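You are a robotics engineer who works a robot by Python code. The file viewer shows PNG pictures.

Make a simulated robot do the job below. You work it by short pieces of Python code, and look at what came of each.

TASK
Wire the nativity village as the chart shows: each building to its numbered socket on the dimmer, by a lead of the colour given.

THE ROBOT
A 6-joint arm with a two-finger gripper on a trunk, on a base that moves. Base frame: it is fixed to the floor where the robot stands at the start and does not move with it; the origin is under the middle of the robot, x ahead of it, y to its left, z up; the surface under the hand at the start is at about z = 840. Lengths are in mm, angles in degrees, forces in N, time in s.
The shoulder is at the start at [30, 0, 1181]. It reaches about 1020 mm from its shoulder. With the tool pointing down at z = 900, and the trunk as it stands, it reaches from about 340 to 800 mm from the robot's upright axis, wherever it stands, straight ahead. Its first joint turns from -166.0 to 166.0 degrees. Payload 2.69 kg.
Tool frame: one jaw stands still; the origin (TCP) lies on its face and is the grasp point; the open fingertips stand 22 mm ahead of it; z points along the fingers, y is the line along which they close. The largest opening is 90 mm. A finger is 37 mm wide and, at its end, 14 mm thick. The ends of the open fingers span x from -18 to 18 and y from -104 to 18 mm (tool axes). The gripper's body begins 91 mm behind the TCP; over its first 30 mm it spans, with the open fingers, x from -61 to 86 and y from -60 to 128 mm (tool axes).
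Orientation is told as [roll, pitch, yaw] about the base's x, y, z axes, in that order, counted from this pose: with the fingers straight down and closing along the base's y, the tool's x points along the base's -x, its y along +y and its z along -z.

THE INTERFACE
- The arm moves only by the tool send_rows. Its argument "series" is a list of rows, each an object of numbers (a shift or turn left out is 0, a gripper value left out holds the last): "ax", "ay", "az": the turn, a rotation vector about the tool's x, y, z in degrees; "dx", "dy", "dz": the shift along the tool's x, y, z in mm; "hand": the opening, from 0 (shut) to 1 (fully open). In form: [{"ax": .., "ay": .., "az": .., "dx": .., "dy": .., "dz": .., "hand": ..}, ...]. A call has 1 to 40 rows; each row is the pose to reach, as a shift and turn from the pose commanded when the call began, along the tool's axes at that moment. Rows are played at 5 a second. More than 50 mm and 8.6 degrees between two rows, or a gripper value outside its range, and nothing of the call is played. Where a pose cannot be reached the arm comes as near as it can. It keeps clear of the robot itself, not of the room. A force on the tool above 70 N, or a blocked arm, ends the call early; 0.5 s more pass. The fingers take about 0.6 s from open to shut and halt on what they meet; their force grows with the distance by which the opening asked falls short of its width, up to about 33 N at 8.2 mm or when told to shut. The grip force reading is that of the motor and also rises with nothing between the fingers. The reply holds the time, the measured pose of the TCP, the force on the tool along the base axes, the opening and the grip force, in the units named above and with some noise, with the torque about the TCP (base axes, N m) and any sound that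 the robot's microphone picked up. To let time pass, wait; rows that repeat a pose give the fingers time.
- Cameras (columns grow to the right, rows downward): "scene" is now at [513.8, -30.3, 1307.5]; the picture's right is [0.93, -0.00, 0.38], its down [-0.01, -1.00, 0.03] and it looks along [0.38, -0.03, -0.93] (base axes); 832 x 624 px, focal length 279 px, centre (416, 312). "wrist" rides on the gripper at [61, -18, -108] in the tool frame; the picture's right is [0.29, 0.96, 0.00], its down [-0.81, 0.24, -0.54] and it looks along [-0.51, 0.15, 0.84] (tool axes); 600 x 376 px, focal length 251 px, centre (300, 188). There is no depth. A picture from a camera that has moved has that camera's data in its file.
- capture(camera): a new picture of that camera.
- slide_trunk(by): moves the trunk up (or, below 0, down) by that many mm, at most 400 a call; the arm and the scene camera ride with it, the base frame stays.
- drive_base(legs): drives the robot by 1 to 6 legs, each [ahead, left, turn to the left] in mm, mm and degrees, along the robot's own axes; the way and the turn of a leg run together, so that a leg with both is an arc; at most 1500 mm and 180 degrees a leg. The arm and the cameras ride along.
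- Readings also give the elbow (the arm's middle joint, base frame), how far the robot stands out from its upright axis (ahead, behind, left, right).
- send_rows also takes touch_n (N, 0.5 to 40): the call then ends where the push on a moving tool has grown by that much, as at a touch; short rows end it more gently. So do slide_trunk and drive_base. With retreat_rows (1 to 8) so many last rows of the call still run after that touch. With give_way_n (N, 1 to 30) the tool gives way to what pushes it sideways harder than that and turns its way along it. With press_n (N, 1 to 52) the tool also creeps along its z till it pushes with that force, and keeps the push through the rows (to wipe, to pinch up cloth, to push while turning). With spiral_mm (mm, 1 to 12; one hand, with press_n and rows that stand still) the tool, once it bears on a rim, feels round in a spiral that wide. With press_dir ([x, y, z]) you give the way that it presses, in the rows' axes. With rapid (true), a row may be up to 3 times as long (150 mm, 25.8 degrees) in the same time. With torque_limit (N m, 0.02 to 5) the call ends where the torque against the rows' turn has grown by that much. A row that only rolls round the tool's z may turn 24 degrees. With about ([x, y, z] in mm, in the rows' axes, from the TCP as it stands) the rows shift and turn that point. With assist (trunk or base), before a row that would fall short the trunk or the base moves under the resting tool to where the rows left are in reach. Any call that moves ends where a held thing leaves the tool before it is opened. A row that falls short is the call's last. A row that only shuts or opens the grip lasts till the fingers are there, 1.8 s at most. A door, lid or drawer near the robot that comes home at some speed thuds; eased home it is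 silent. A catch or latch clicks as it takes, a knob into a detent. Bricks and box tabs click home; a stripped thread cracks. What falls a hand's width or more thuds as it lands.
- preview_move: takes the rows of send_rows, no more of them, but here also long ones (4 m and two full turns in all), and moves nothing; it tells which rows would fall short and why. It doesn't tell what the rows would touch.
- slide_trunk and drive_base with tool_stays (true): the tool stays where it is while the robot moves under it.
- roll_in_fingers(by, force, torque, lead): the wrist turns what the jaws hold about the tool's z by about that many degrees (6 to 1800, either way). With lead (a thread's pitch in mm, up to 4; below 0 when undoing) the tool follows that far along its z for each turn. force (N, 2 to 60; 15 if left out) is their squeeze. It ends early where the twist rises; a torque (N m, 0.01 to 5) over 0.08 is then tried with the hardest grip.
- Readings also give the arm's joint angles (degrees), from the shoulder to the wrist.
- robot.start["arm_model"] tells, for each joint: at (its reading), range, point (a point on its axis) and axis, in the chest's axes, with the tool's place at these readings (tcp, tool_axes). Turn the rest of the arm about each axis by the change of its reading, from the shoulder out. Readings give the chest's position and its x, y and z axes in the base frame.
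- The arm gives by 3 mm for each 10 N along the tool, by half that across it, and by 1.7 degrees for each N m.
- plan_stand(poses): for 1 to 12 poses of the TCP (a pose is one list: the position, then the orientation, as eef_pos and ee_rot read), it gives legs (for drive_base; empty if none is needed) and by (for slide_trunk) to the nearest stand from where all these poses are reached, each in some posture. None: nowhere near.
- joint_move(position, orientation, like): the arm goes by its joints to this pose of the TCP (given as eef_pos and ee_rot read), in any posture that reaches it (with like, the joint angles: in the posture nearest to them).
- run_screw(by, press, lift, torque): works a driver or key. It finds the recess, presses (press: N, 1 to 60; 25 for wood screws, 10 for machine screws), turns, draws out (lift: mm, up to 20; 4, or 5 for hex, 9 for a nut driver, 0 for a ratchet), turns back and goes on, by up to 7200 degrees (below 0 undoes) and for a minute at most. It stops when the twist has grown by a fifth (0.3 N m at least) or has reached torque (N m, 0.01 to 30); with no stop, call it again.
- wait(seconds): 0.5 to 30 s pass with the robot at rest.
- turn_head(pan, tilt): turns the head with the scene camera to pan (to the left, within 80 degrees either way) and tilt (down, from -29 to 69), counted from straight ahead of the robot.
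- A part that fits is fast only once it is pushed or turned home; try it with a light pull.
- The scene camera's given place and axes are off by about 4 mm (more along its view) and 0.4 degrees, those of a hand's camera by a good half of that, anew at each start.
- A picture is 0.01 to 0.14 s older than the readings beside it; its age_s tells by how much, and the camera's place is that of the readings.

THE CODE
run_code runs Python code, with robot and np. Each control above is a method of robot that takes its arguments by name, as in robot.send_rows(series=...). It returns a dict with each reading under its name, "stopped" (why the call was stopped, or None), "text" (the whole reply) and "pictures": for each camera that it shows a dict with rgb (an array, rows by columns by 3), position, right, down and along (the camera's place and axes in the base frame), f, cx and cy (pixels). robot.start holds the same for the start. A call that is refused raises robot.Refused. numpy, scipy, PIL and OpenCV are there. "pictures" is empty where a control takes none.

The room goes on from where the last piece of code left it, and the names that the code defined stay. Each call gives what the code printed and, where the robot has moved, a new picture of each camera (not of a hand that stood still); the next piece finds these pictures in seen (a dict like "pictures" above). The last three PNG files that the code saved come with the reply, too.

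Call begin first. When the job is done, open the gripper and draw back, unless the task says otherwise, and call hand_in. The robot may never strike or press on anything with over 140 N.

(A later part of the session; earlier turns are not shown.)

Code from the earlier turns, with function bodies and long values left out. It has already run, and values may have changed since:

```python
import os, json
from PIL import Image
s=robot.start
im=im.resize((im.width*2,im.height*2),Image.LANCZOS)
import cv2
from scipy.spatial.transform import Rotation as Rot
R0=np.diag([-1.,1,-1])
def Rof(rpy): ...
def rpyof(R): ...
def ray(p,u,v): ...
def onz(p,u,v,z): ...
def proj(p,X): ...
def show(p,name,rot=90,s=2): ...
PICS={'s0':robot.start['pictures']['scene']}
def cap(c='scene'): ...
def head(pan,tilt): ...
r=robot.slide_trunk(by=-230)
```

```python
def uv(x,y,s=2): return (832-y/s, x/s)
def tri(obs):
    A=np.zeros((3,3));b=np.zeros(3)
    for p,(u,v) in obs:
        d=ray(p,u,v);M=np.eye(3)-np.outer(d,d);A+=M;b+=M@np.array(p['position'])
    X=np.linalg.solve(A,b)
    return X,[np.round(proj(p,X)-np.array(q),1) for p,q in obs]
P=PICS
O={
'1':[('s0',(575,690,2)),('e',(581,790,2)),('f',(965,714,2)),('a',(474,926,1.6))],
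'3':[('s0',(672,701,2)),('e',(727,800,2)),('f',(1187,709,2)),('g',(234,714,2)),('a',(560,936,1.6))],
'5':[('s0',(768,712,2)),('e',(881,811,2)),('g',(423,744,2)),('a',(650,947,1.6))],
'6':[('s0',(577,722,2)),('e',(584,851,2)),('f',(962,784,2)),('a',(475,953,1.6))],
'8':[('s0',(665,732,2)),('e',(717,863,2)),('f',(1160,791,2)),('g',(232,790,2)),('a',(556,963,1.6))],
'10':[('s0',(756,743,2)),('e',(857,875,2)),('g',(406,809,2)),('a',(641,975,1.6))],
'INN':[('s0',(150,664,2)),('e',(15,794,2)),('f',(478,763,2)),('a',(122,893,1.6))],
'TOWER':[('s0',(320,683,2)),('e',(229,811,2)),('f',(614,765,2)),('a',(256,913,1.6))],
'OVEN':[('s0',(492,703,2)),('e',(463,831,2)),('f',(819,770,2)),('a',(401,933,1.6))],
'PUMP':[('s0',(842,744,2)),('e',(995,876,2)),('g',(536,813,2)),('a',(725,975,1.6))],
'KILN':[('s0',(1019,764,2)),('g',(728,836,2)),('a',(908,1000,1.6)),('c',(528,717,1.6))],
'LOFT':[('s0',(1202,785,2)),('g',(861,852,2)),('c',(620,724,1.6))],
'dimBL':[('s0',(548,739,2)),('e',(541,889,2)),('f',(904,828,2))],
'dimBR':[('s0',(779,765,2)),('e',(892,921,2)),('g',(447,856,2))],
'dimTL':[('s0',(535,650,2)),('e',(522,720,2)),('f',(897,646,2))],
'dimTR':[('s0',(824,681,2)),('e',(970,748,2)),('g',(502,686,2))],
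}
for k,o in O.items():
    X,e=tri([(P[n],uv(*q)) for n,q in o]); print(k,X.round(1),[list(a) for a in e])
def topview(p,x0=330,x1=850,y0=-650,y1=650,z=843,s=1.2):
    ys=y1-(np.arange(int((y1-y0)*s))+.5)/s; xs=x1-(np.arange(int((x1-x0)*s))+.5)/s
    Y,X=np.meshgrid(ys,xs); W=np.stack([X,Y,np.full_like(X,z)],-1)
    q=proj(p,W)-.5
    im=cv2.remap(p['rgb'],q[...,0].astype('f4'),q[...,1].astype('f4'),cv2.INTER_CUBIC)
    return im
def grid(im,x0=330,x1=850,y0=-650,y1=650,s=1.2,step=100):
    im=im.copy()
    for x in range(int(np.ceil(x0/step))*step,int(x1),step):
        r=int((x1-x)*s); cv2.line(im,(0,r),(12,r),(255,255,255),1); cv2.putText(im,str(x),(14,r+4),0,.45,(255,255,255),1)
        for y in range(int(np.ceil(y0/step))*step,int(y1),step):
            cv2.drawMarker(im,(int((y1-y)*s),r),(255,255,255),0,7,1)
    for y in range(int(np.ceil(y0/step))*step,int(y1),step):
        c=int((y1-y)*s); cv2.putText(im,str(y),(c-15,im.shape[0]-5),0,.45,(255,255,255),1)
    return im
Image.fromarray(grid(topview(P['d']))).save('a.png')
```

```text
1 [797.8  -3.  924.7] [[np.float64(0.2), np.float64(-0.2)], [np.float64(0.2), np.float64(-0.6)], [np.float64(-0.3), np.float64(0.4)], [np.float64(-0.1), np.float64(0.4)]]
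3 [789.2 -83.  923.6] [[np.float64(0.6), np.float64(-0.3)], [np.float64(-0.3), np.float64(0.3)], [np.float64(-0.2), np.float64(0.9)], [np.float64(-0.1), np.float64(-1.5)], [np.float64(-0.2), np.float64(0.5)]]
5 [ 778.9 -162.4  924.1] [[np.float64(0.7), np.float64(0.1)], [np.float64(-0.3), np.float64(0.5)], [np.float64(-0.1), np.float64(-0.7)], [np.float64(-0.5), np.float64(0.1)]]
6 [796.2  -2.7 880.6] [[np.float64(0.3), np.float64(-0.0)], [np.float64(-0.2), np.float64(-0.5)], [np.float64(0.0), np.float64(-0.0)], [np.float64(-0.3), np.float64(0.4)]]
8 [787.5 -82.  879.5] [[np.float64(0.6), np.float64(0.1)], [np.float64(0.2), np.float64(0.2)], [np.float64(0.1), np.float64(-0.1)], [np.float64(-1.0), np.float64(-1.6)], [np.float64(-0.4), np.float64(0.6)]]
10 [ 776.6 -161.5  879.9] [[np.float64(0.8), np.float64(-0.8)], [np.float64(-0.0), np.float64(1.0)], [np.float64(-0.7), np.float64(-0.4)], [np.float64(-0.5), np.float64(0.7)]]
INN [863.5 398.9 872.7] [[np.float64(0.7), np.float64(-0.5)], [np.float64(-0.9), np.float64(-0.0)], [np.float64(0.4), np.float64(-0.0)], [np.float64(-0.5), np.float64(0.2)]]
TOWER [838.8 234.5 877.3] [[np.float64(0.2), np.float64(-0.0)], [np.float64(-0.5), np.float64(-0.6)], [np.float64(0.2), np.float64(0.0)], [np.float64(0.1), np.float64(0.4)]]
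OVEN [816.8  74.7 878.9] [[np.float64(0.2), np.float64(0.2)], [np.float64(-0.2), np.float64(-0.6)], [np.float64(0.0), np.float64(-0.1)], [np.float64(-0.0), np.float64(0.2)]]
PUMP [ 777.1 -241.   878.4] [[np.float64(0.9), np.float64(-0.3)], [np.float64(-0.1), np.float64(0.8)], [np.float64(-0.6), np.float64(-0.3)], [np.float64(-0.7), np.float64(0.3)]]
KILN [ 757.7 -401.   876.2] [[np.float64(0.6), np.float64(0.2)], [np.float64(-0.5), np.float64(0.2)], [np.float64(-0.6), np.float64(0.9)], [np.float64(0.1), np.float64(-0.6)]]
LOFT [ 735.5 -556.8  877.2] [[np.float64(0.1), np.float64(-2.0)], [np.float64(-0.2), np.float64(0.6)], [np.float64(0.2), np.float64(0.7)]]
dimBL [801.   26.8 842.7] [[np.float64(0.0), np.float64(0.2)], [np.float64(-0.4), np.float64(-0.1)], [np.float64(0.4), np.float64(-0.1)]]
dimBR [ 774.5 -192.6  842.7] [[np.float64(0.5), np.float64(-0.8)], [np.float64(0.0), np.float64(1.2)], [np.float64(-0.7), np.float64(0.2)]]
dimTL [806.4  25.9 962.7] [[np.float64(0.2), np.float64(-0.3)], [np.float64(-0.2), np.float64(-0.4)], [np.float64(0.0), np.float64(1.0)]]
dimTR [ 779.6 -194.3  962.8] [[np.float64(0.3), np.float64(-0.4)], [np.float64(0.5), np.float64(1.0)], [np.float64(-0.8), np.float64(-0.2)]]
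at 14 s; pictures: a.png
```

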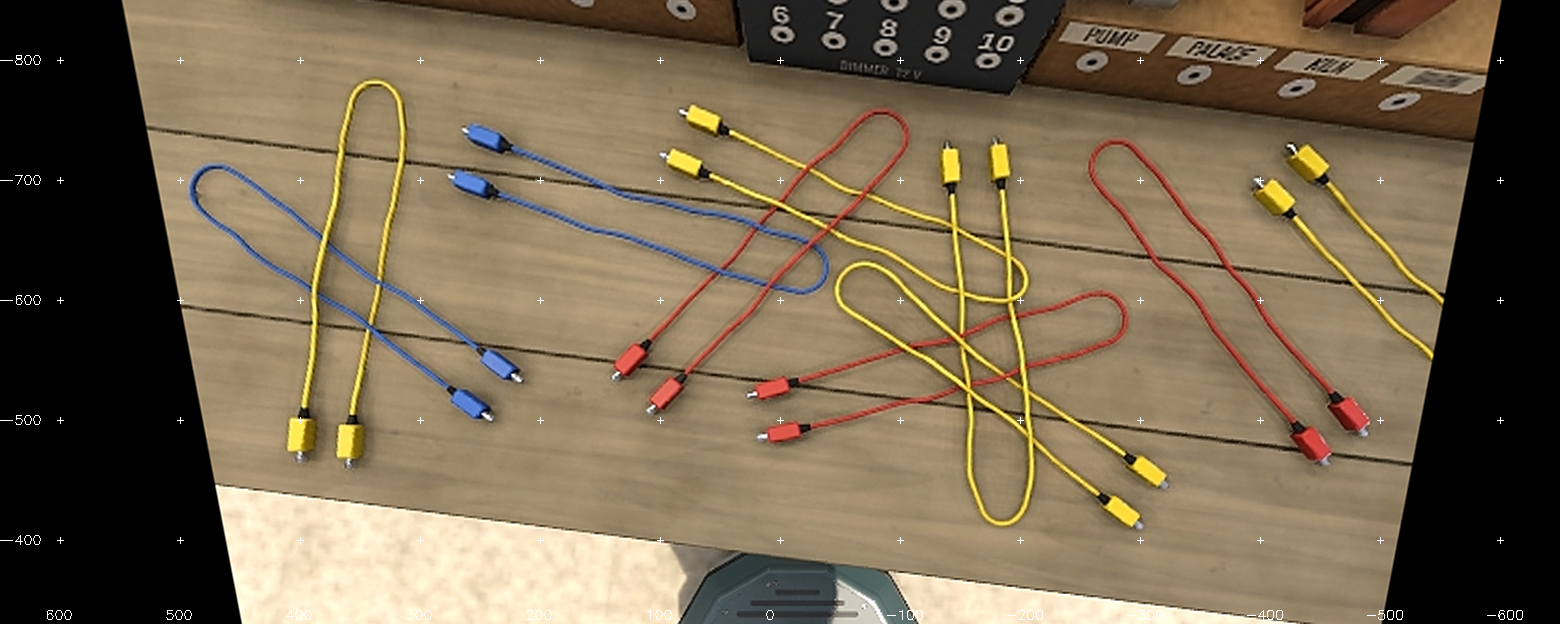

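```python
np.set_printoptions(precision=2,suppress=True,linewidth=150)
ST={}
def upd(r):
    ST['r']=r; ST['p']=np.array(r['eef_pos'],float); ST['R']=Rof(r['ee_rot']); return r
def now(): return upd(robot.wait(seconds=0.5))
def brief(r):
    return f"t={r['time']} pos={r['eef_pos']} rot={r['ee_rot']} F={r['force']} open={r['opening']} grip={r['finger_force']} q={r['joint angles']} stop={r['stopped']}"
def mkrows(p0,Ra,way,step=40,ang=7.5,hand=None):
    rows=[];pa,Rb=p0,Ra
    for p,R in way:
        p=np.array(p,float); rv=Rot.from_matrix(Rb.T@R).as_rotvec()
        n=max(1,int(np.ceil(max(np.linalg.norm(p-pa)/step,np.degrees(np.linalg.norm(rv))/ang))))
        for i in range(1,n+1):
            pi=pa+(p-pa)*i/n; Ri=Rb@Rot.from_rotvec(rv*i/n).as_matrix()
            d=Ra.T@(pi-p0); a=np.degrees(Rot.from_matrix(Ra.T@Ri).as_rotvec())
            row=dict(dx=d[0],dy=d[1],dz=d[2],ax=a[0],ay=a[1],az=a[2]); row={k:float(v) for k,v in row.items()}
            if hand is not None: row['hand']=float(hand)
            rows.append(row)
        pa,Rb=p,R
    return rows
def prev(p,R):
    rows=mkrows(ST['p'],ST['R'],[(p,R)],step=1e4,ang=1e3)
    return robot.preview_move(series=rows)
def Rty(tilt,yaw): return Rof([0,-tilt,yaw])   # fingers lean toward the heading yaw
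print(Rty(40,0)[:,2])
now()
r=robot.slide_trunk(by=230); upd(r); print(brief(r))
for nm,p in {'8':(755,-78,890),'INN':(830,403,890),'LOFT':(705,-553,890)}.items():
    for t in (30,45):
        r=prev(p,Rty(t,-7)); print(nm,t,r['text'])
print(r.keys())
```

```text
[ 0.64  0.   -0.77]
t=17.6 pos=[479.3, -142.9, 1228.6] rot=[0.0, 0.1, 0.0] F=[0.5, 0.7, 0.1] open=89.8 grip=0.0 q=[17.7, 9.6, 0.0, 102.6, 0.0, 67.8, -17.7] stop=None
8 30 every row is in reach
8 45 would fall short: row 1 (row 1: the arm can't take that pose from this posture; short by 120.0 mm and 12.0 degrees; another posture of the arm reaches the last pose; with assist the robot looks for a place from which the rows are in reach)
INN 30 would fall short: row 1 (row 1: the arm is stretched; short by 22.0 mm and 1.0 degrees; no clear posture reaches the last pose from here; it does with the base 100.0 mm ahead and 0.0 to the left; it does with the tool turned by [16.0, -23.0, 11.0] degrees about the base axes; with assist the robot looks for a place from which the rows are in reach)
INN 45 every row is in reach
LOFT 30 every row is in reach
LOFT 45 every row is in reach
dict_keys(['stopped', 'text', 'every row is in reach', 'pictures'])
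at 18 s; pictures: scene, wrist
```

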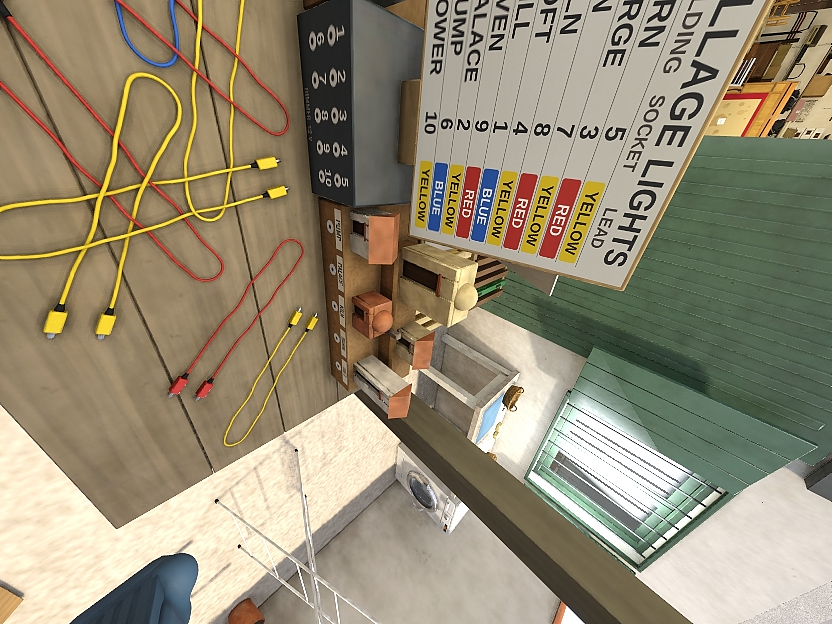

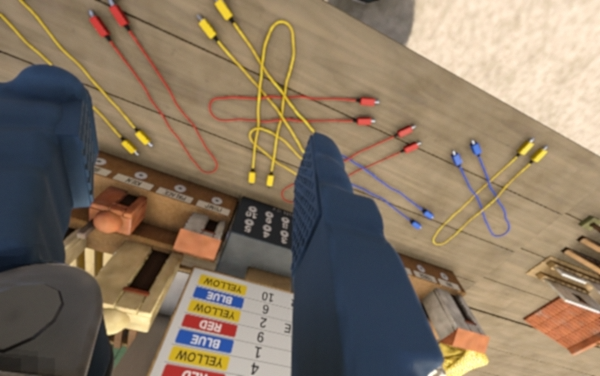

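```python
AM=robot.start['arm_model']
JI=[0,1,3,4,5,6]
q0=np.array(AM['at']);JP=np.array(AM['point']);JA=np.array(AM['axis']);QR=np.array(AM['range'])
def fk(q,full=False):
    R=np.eye(3);t=np.zeros(3);pts=[]
    for i in JI:
        pts.append(R@JP[i]+t)
        a=JA[i]/np.linalg.norm(JA[i]);Ri=Rot.from_rotvec(a*np.radians(q[i]-q0[i])).as_matrix()
        t=t+R@(JP[i]-Ri@JP[i]);R=R@Ri
    p=R@np.array(AM['tcp'])+t;Rt=R@np.array(AM['tool_axes']).T
    return (p,Rt,pts) if full else (p,Rt)
from scipy.optimize import least_squares
def ik(p,R,chest,qi,hd=0):
    Rc=Rot.from_euler('z',hd,degrees=True).as_matrix()
    p=Rc.T@(np.array(p,float)-np.array(chest));R=Rc.T@R
    def f(x):
        q=np.zeros(7);q[JI]=x;a,B=fk(q)
        return np.r_[a-p,200*Rot.from_matrix(B@R.T).as_rotvec()]
    s=least_squares(f,np.clip(np.array(qi,float)[JI],QR[JI,0]+.1,QR[JI,1]-.1),bounds=(QR[JI,0],QR[JI,1]))
    q=np.zeros(7);q[JI]=s.x
    return q,np.linalg.norm(s.fun)
for cz in (950,1060,1180):
  for nm,p in {'8':(755,-78,890),'INN':(830,403,890),'LOFT':(705,-553,890)}.items():
    for t in (25,35,45):
        q,e=ik(p,Rty(t,-7),(2,0,cz),[-np.degrees(np.arctan2(p[1],p[0])),40,0,80,0,40,0]); print(cz,nm,t,q.round(0),round(e,1))
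```

```text
950 8 25 [ 6. 38.  0. 80. -1. 37.  1.] 0.0
950 8 35 [ 6. 35.  0. 90. -2. 21.  2.] 0.0
950 8 45 [ 6. 33.  0. 98. -9.  5. 10.] 0.0
950 INN 25 [-30.  74.   0.  12. -16.  68.  39.] 29.3
950 INN 35 [-32.  75.   0.  12. -23.  65.  43.] 8.9
950 INN 45 [-34.  66.   0.  34. -37.  50.  57.] 0.0
950 LOFT 25 [ 43.  74.   0.  12.  15.  72. -38.] 13.9
950 LOFT 35 [ 45.  66.   0.  30.  25.  58. -46.] 0.0
950 LOFT 45 [ 46.  59.   0.  48.  41.  43. -62.] 0.0
1060 8 25 [ 6. 46.  0. 84. -1. 25.  2.] 0.0
1060 8 35 [ 6. 43.  0. 93. -4.  9.  4.] 0.0
1060 8 45 [  6.  43.   0. 100.   5.  -8.  -5.] 0.0
1060 INN 25 [-30.  82.   0.  12. -16.  63.  41.] 20.9
1060 INN 35 [-32.  83.   0.  12. -25.  59.  47.] 1.6
1060 INN 45 [-34.  72.   0.  39. -44.  41.  67.] 0.0
1060 LOFT 25 [ 43.  81.   0.  12.  16.  66. -40.] 5.1
1060 LOFT 35 [ 45.  70.   0.  39.  29.  47. -53.] 0.0
1060 LOFT 45 [ 46.  66.   0.  52.  50.  36. -74.] 0.0
1180 8 25 [ 6. 57.  0. 84. -2. 14.  2.] 0.0
1180 8 35 [  6.  56.   0.  92.  15.  -2. -14.] 0.0
1180 8 45 [  6.  56.   0.  97.   2. -18.  -1.] 0.0
1180 INN 25 [-30.  90.   0.  12. -18.  54.  44.] 23.1
1180 INN 35 [-32.  92.   0.  12. -27.  51.  52.] 5.6
1180 INN 45 [-34.  84.   0.  32. -49.  38.  73.] 0.0
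1180 LOFT 25 [ 43.  90.   0.  12.  17.  57. -43.] 6.8
1180 LOFT 35 [ 45.  80.   0.  35.  33.  40. -59.] 0.0
1180 LOFT 45 [ 46.  77.   0.  47.  58.  32. -83.] 0.0
at 18 s; pictures: none, as the robot has not moved
```

```python
p=head(75,0); show(p,'a.png',s=1.2,rot=-90); print(p['position'])
p=head(0,69); show(p,'b.png',s=1.5,rot=0); print(p['position']); PICS['hand0']=p
```

```text
[ 391.2  -27.8 1369.1]
[ 462.5 -114.7 1323.1]
at 22 s; pictures: scene, wrist, a.png, b.png
```

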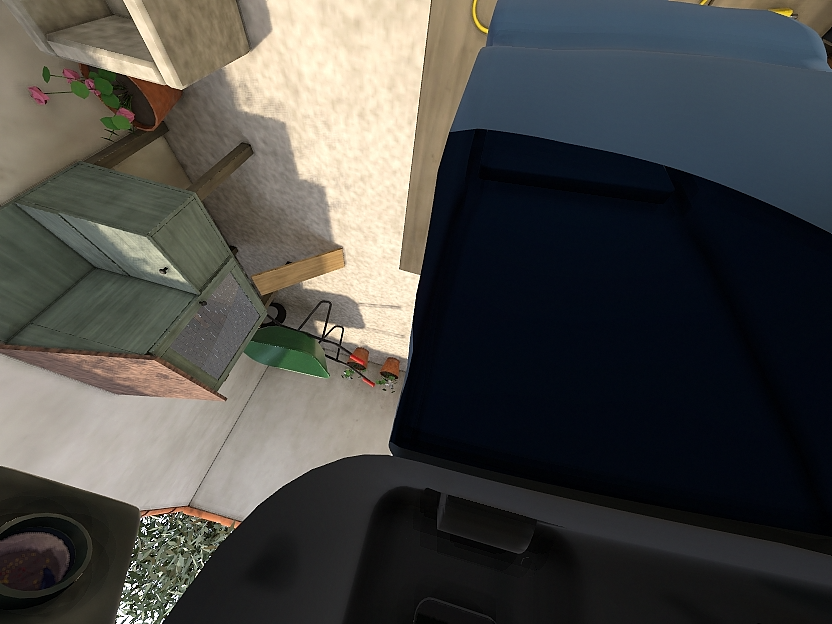

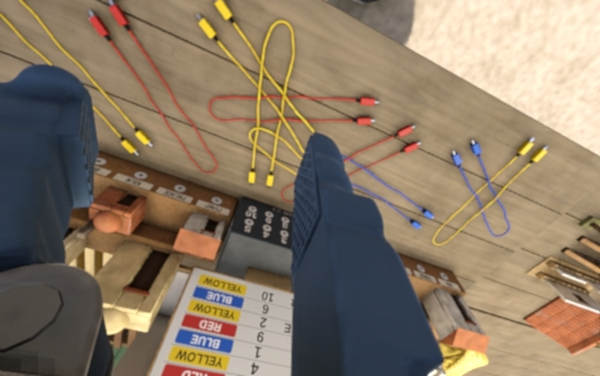

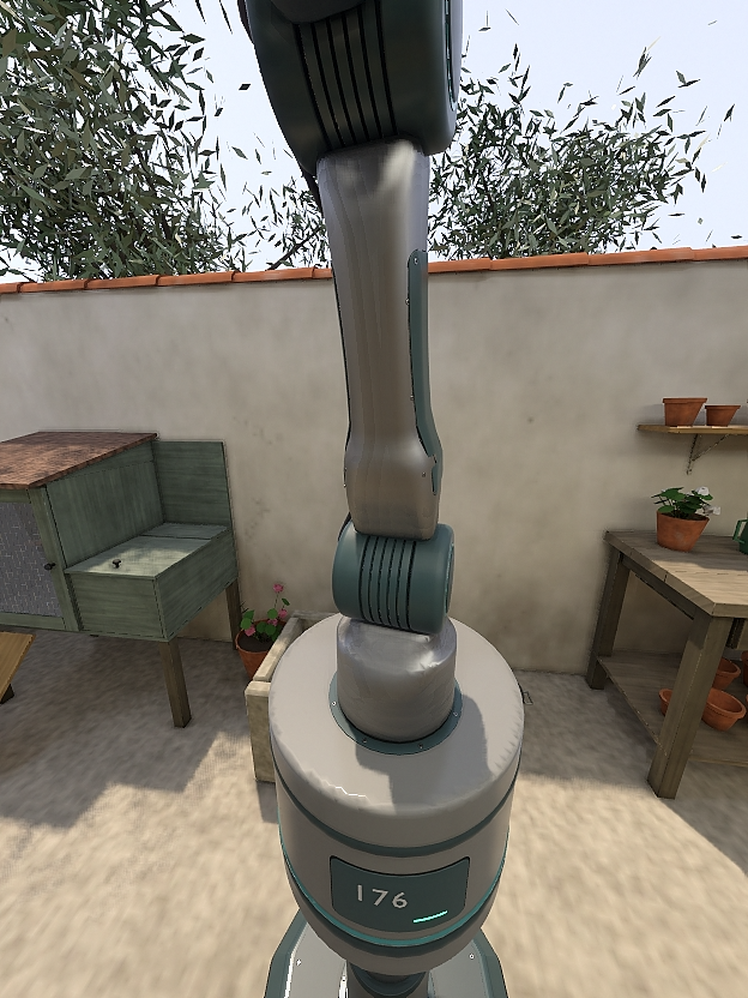

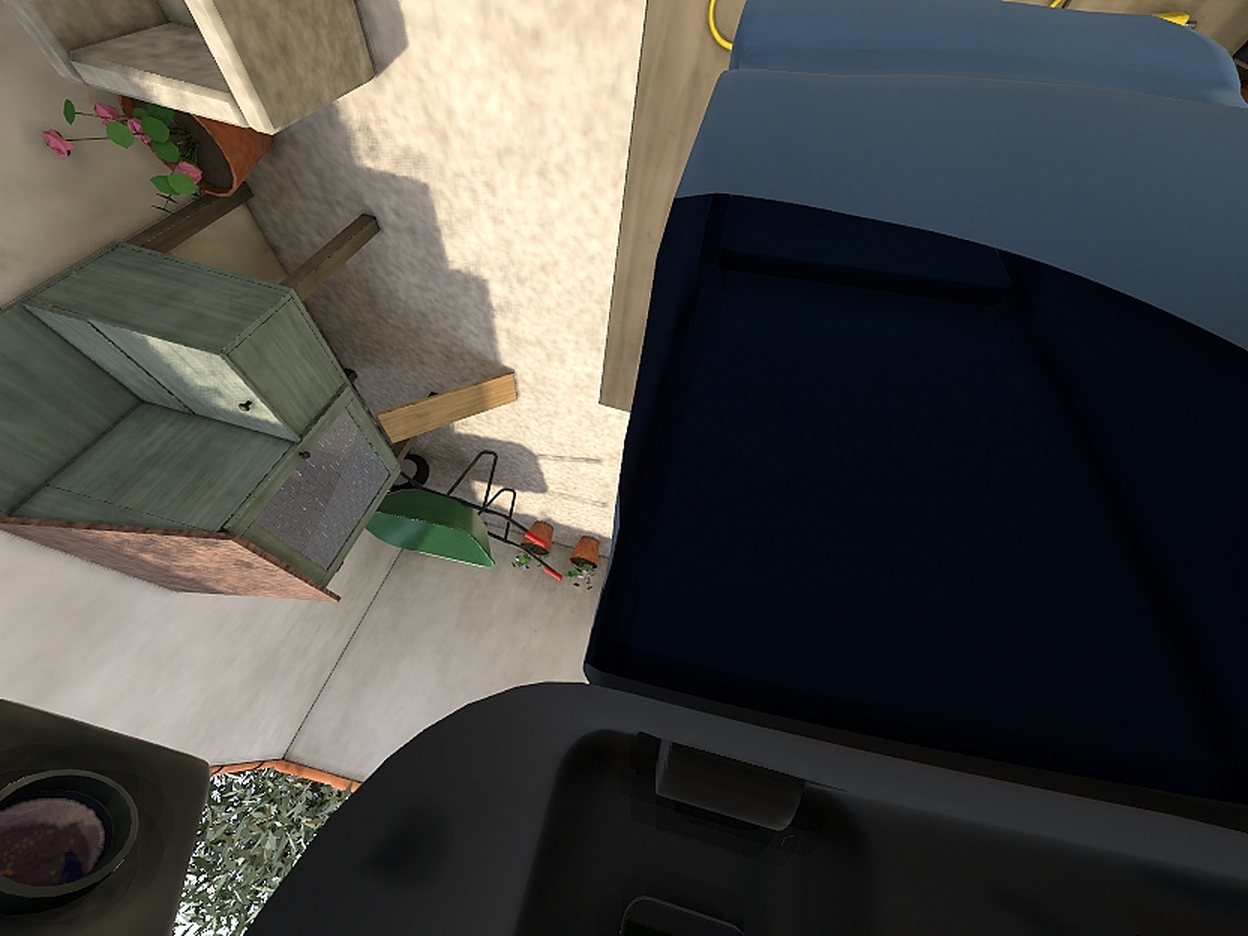

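```python
def go(way,step=40,ang=7.5,hand=None,hold=0,quiet=False,**kw):
    rows=mkrows(ST['p'],ST['R'],way,step,ang,hand)
    rows+= [dict(rows[-1]) for _ in range(hold)]
    assert len(rows)<=40,len(rows)
    r=upd(robot.send_rows(series=rows,**kw))
    if not quiet: print(brief(r))
    return r
p1=head(-22,0); print(p1['position'],p1['along']); now()
r=go([((500,-100,1150),Rty(15,-7))])
print(r['text'])
for c,p in r['pictures'].items(): print(c,p['position'],p['along'],ST['R'].T@(p['position']-ST['p']),ST['R'].T@p['along'])
```

```text
[ 513.5  -27.5 1308. ] [ 0.37  0.   -0.93]
t=25.3 pos=[499.6, -100.8, 1150.2] rot=[0.1, -15.1, -7.1] F=[0.0, -0.5, 0.3] open=89.8 grip=0.2 q=[12.9, 7.6, 0.0, 119.8, 2.9, 37.5, -7.9] stop=None
time: 25.3
eef_pos: [499.6, -100.8, 1150.2]
ee_rot: [0.1, -15.1, -7.1]
force: [0.0, -0.5, 0.3]
torque: [0.0, 0.0, 0.01]
opening: 89.8
finger_force: 0.2
joint angles: [12.9, 7.6, 0.0, 119.8, 2.9, 37.5, -7.9]
elbow: [122.3, -22.2, 1579.6]
joints allow a turn about the tool's z of: [180.0, -160.0]
trunk travel left (down, up): [-250.0, 290.0]
robot x, y, heading: [0.9, -0.6, -0.1]
stands out: [554.0, 270.0, 270.0, 270.0]
chest position: [2.4, -0.1, 1180.0]
chest axes: [[1.0, 0.0, -0.0022], [0.0, 1.0, 0.0004], [0.0022, -0.0004, 1.0]]
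head pan, tilt: [-22.0, -0.1]
at 25 s; pictures: scene, wrist
```

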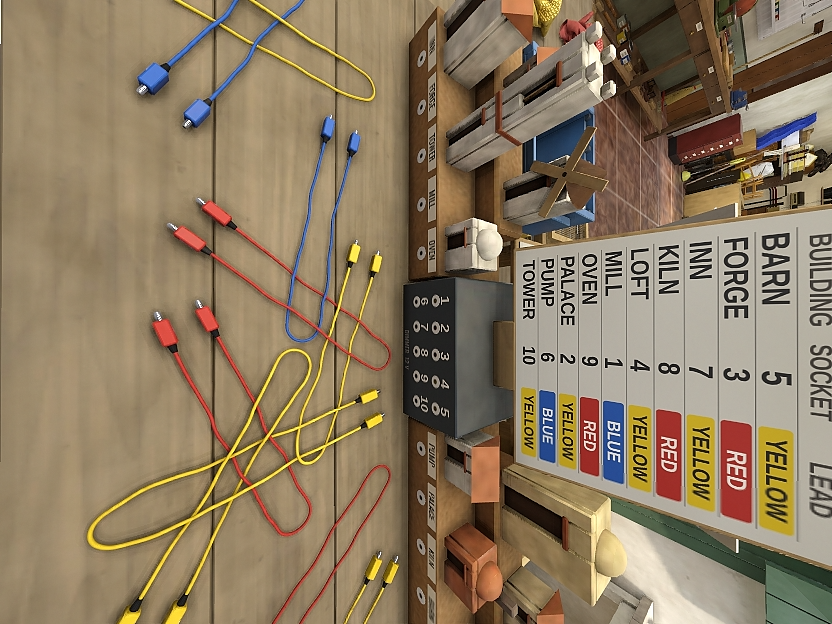

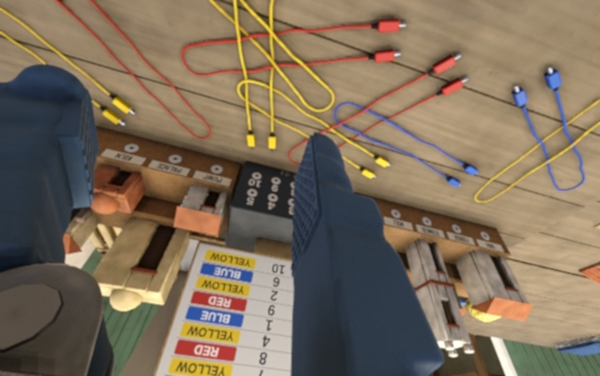

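```python
r=go([((560,-60,1100),Rty(35,0))])
def toolcam(p): 
    R=ST['R'];return R.T@(p['position']-ST['p']),R.T@p['along']
for pan,tilt in [(0,0),(-20,0),(-40,0),(-60,0),(-80,0),(20,0),(40,0),(-40,20),(-40,40),(-20,30),(-60,30),(-60,50),(0,30)]:
    r=upd(robot.turn_head(pan=pan,tilt=tilt)); p=cap()
    print((pan,tilt),r['head pan, tilt'],'ahead',round(r['stands out'][0]+0.9-r['eef_pos'][0],1),*toolcam(p))
    PICS['h',pan,tilt]=p
ims=[np.rot90(PICS['h',a,b]['rgb']) for a,b in [(0,30),(-40,20),(-60,30)]]
Image.fromarray(np.hstack(ims)).save('a.png')
```

```text
t=26.9 pos=[556.5, -58.5, 1100.3] rot=[0.1, -35.0, 0.1] F=[0.8, 0.2, -0.4] open=89.8 grip=0.1 q=[8.6, 13.0, 0.0, 128.8, 56.2, 6.1, -63.2] stop=None
(0, 0) [-0.1, -0.1] ahead 26.9 [ -0.87 115.2  -71.83] [-0.  0.  1.]
(-20, 0) [-19.9, -0.1] ahead 26.9 [-31.85 115.27 -77.36] [-0.34  0.    0.94]
(-40, 0) [-39.8, -0.1] ahead 26.9 [-59.23 115.27 -93.1 ] [-0.64  0.    0.77]
(-60, 0) [-59.9, -0.1] ahead 26.9 [ -79.7   115.21 -117.46] [-0.87  0.    0.5 ]
(-80, 0) [-80.0, -0.1] ahead 26.9 [ -90.54  115.28 -147.23] [-0.98  0.    0.17]
(20, 0) [19.9, -0.1] ahead 26.9 [ 30.24 115.26 -77.25] [0.34 0.   0.94]
(40, 0) [40.0, -0.1] ahead 26.9 [ 57.9  115.24 -93.2 ] [0.64 0.   0.77]
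(-40, 20) [-40.0, 20.0] ahead 26.9 [-61.38  82.36 -90.92] [-0.6  -0.34  0.72]
(-40, 40) [-40.0, 40.0] ahead 26.9 [-56.06  50.69 -97.26] [-0.49 -0.64  0.59]
(-20, 30) [-20.0, 30.0] ahead 26.9 [-32.07  66.17 -77.04] [-0.3  -0.5   0.81]
(-60, 30) [-59.8, 30.0] ahead 26.9 [ -79.93   66.21 -117.15] [-0.75 -0.5   0.43]
(-60, 50) [-60.1, 50.0] ahead 26.9 [ -68.17   36.24 -124.21] [-0.56 -0.77  0.32]
(0, 30) [0.0, 30.0] ahead 26.9 [ -0.68  66.2  -71.44] [ 0.   -0.5   0.87]
at 45 s; pictures: scene, wrist, a.png
```

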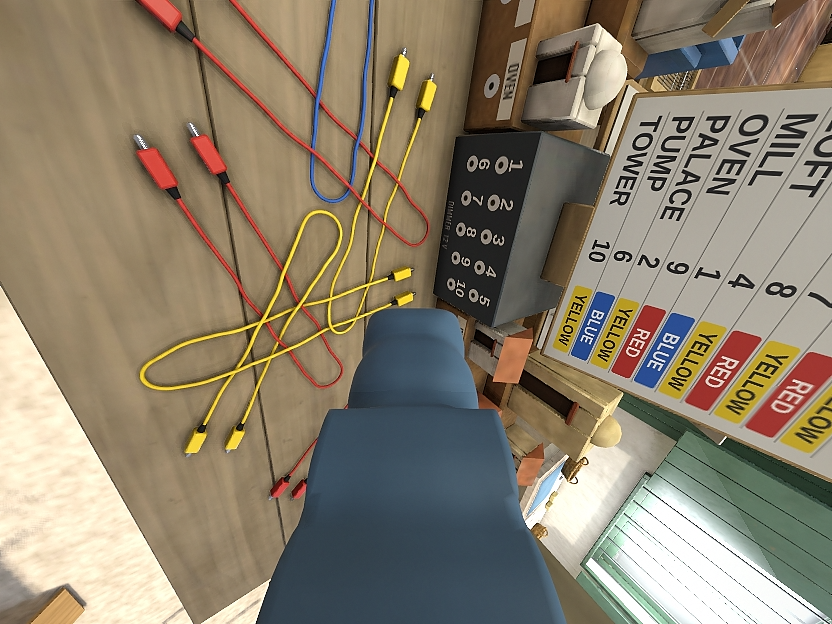

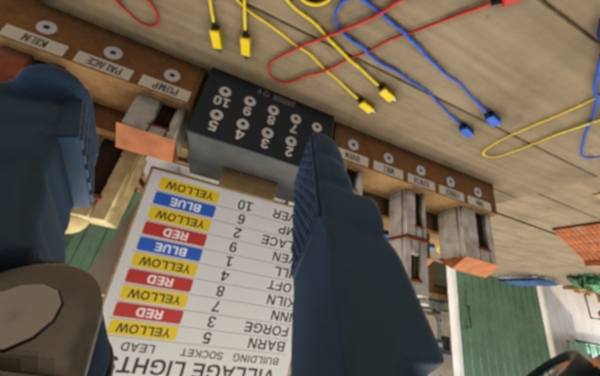

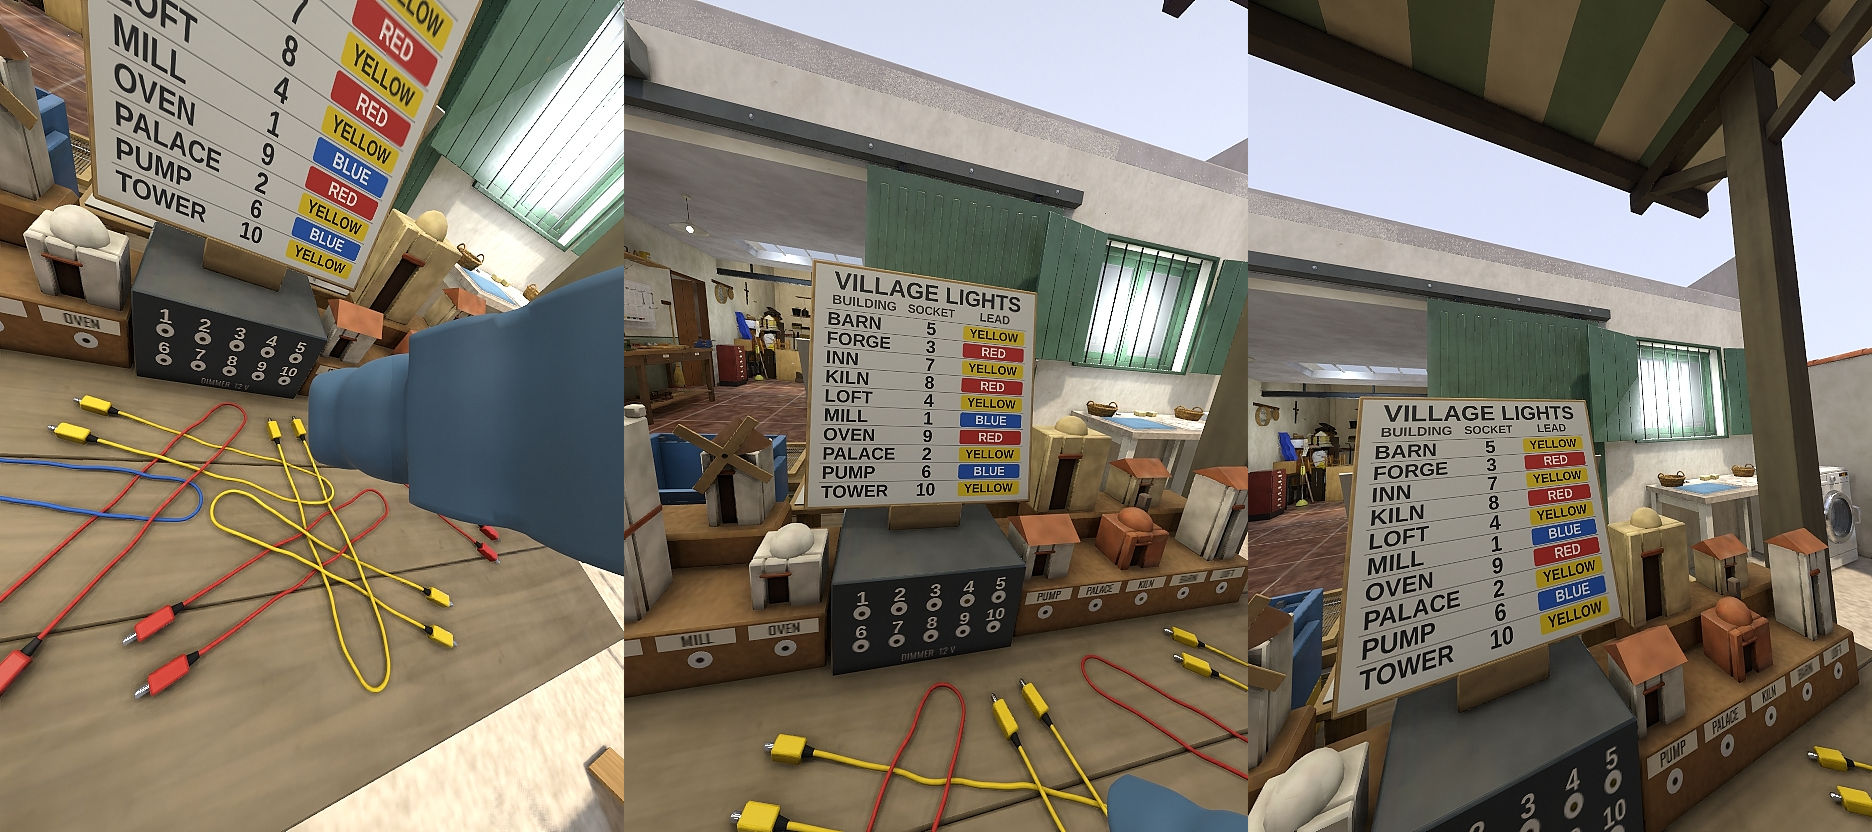

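```python
upd(robot.turn_head(pan=-20,tilt=20))
r=go([((560,-60,1250),Rty(20,0))])
r=upd(robot.slide_trunk(by=-180)); print(brief(r), r['chest position'])
for t in (10,15,20,25,30,45,60):
    r=go([((560,-60,1080),Rty(t,0))],quiet=True,hold=2)
    print(t,r['ee_rot'],r['eef_pos'],r['joint angles'],'ahead',round(r['stands out'][0]+r['robot x, y, heading'][0]-r['eef_pos'][0],1),'box',round(22*np.sin(np.radians(t))+18*np.cos(np.radians(t)),1))
    if t==30: break
```

```text
t=48.1 pos=[561.6, -59.0, 1250.2] rot=[-0.3, -20.1, 0.2] F=[0.7, -0.9, 0.1] open=89.8 grip=0.0 q=[7.4, 7.0, 0.0, 105.0, 3.0, 48.0, -9.0] stop=None
t=50.6 pos=[562.8, -59.5, 1069.9] rot=[-0.3, -20.1, 0.3] F=[-0.3, -0.8, -0.8] open=89.8 grip=0.0 q=[7.4, 7.1, 0.0, 104.8, 3.2, 48.0, -9.2] stop=None [2.4, -0.1, 999.2]
10 [0.0, -9.8, -0.3] [559.0, -60.4, 1080.7] [7.0, 11.6, 0.0, 95.9, 1.3, 62.7, -7.2] ahead 55.9 box 21.5
15 [0.1, -15.1, -0.3] [561.8, -59.3, 1079.1] [7.2, 9.0, 0.0, 100.1, 2.2, 55.7, -8.0] ahead 45.1 box 23.1
20 [0.0, -20.1, 0.4] [558.1, -61.8, 1079.4] [7.7, 6.4, 0.0, 104.3, 3.6, 49.4, -9.9] ahead 35.8 box 24.4
25 [0.1, -24.7, -0.4] [561.6, -59.1, 1080.9] [7.7, 4.4, 0.0, 107.7, 4.6, 43.3, -10.1] ahead 25.3 box 25.6
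30 [0.2, -29.9, 0.0] [559.4, -58.7, 1080.5] [8.2, 2.2, 0.0, 112.2, 7.1, 36.1, -12.9] ahead 25.5 box 26.6
at 55 s; pictures: scene, wrist
```

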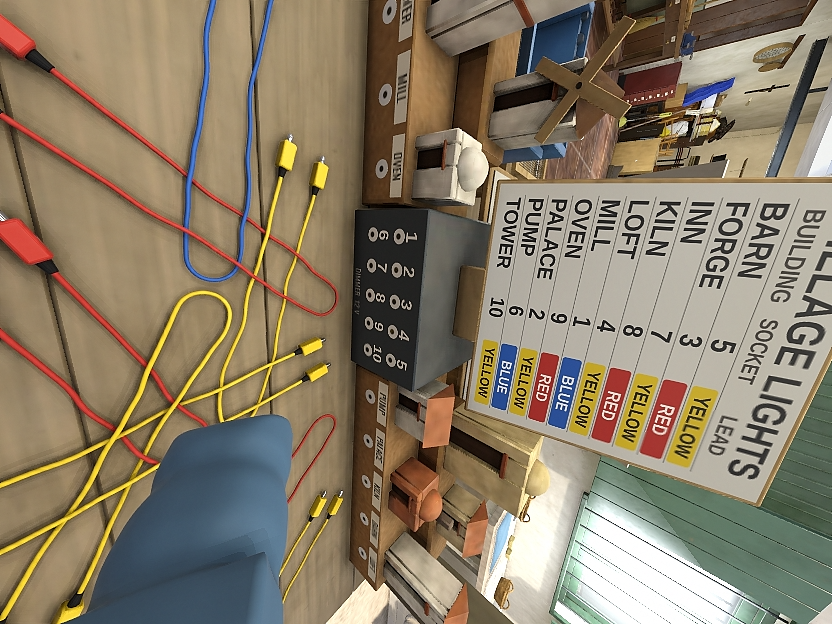

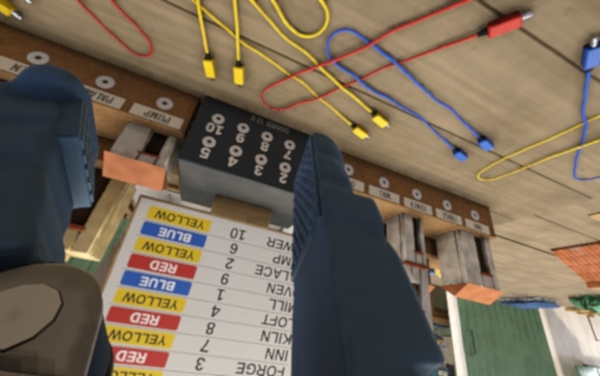

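```python
CMD={}
def sync(): CMD['p']=ST['p'].copy(); CMD['R']=ST['R'].copy()
sync()
def go(way,step=40,ang=7.5,hand=None,hold=0,quiet=False,**kw):
    way=[(np.array(p,float),R) for p,R in way]
    rows=mkrows(CMD['p'],CMD['R'],way,step,ang,hand)
    rows+= [dict(rows[-1]) for _ in range(hold)]
    assert len(rows)<=40,len(rows)
    r=upd(robot.send_rows(series=rows,**kw))
    CMD['p'],CMD['R']=way[-1][0].copy(),way[-1][1].copy()
    err=ST['p']-CMD['p']
    if r['stopped'] or np.linalg.norm(err)>8: 
        sync(); quiet=False
    if not quiet: print(brief(r),'err',err)
    return r
def snap(c):
    r=robot.capture(camera=c); p=dict(r['pictures'][c]); p['cam']=c
    if 'eef_pos' in r: upd(r)
    p['tp']=ST['p'].copy(); p['tR']=ST['R'].copy(); p['head']=ST['r'].get('head pan, tilt')
    return p
print(robot.capture(camera='wrist').keys())
CAL=[]
for pos,t,yw in [((660,-80,980),28,-7),((690,-140,940),30,-7),((690,-20,940),30,-7),((680,-60,960),25,-30),((680,-150,960),30,20),((640,-100,930),40,-7)]:
    r=go([(pos,Rty(t,yw))],hold=2)
    CAL.append(snap('wrist'))
    for h in [(-20,20),(0,30),(-35,30)]:
        upd(robot.turn_head(pan=h[0],tilt=h[1])); CAL.append(snap('scene'))
show(CAL[5],'a.png'); show(CAL[4],'b.png',rot=180)
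```

```text
dict_keys(['stopped', 'text', 'taken', 'pictures'])
t=56.4 pos=[658.7, -81.7, 981.5] rot=[0.0, -28.5, -6.7] F=[-0.5, 0.5, -0.7] open=89.8 grip=0.1 q=[7.5, 21.1, 0.0, 102.4, 0.7, 27.9, -1.4] stop=None err [-1.3 -1.7  1.5]
t=61.0 pos=[689.7, -144.8, 941.8] rot=[0.0, -30.1, -6.9] F=[-1.0, -0.2, -1.0] open=89.8 grip=0.1 q=[13.6, 28.4, 0.0, 97.9, 8.6, 23.9, -13.8] stop=None err [-0.3 -4.8  1.8]
t=65.9 pos=[688.8, -19.6, 941.1] rot=[-0.2, -30.1, -6.8] F=[0.1, 0.4, 0.1] open=89.8 grip=0.1 q=[0.5, 26.6, 0.0, 101.1, -8.7, 22.3, 13.5] stop=None err [-1.2  0.4  1.1]
t=70.9 pos=[679.4, -62.1, 958.8] rot=[0.0, -25.1, -30.3] F=[-0.1, 0.6, 0.3] open=89.8 grip=0.0 q=[1.1, 27.3, 0.0, 95.1, -20.0, 36.8, 43.0] stop=None err [-0.6 -2.1 -1.2]
t=76.7 pos=[682.5, -150.3, 959.5] rot=[-0.6, -30.6, 20.4] F=[-0.4, 0.7, 0.2] open=89.8 grip=0.1 q=[19.5, 28.9, 0.0, 94.1, 32.2, 36.6, -62.5] stop=None err [ 2.5 -0.3 -0.5]
t=82.0 pos=[641.2, -99.2, 928.6] rot=[-0.5, -40.1, -6.8] F=[-0.2, 0.4, -0.2] open=89.8 grip=0.0 q=[9.8, 21.3, 0.0, 117.0, 49.5, 2.0, -51.8] stop=None err [ 1.2  0.8 -1.4]
at 86 s; pictures: scene, wrist, a.png, b.png
```

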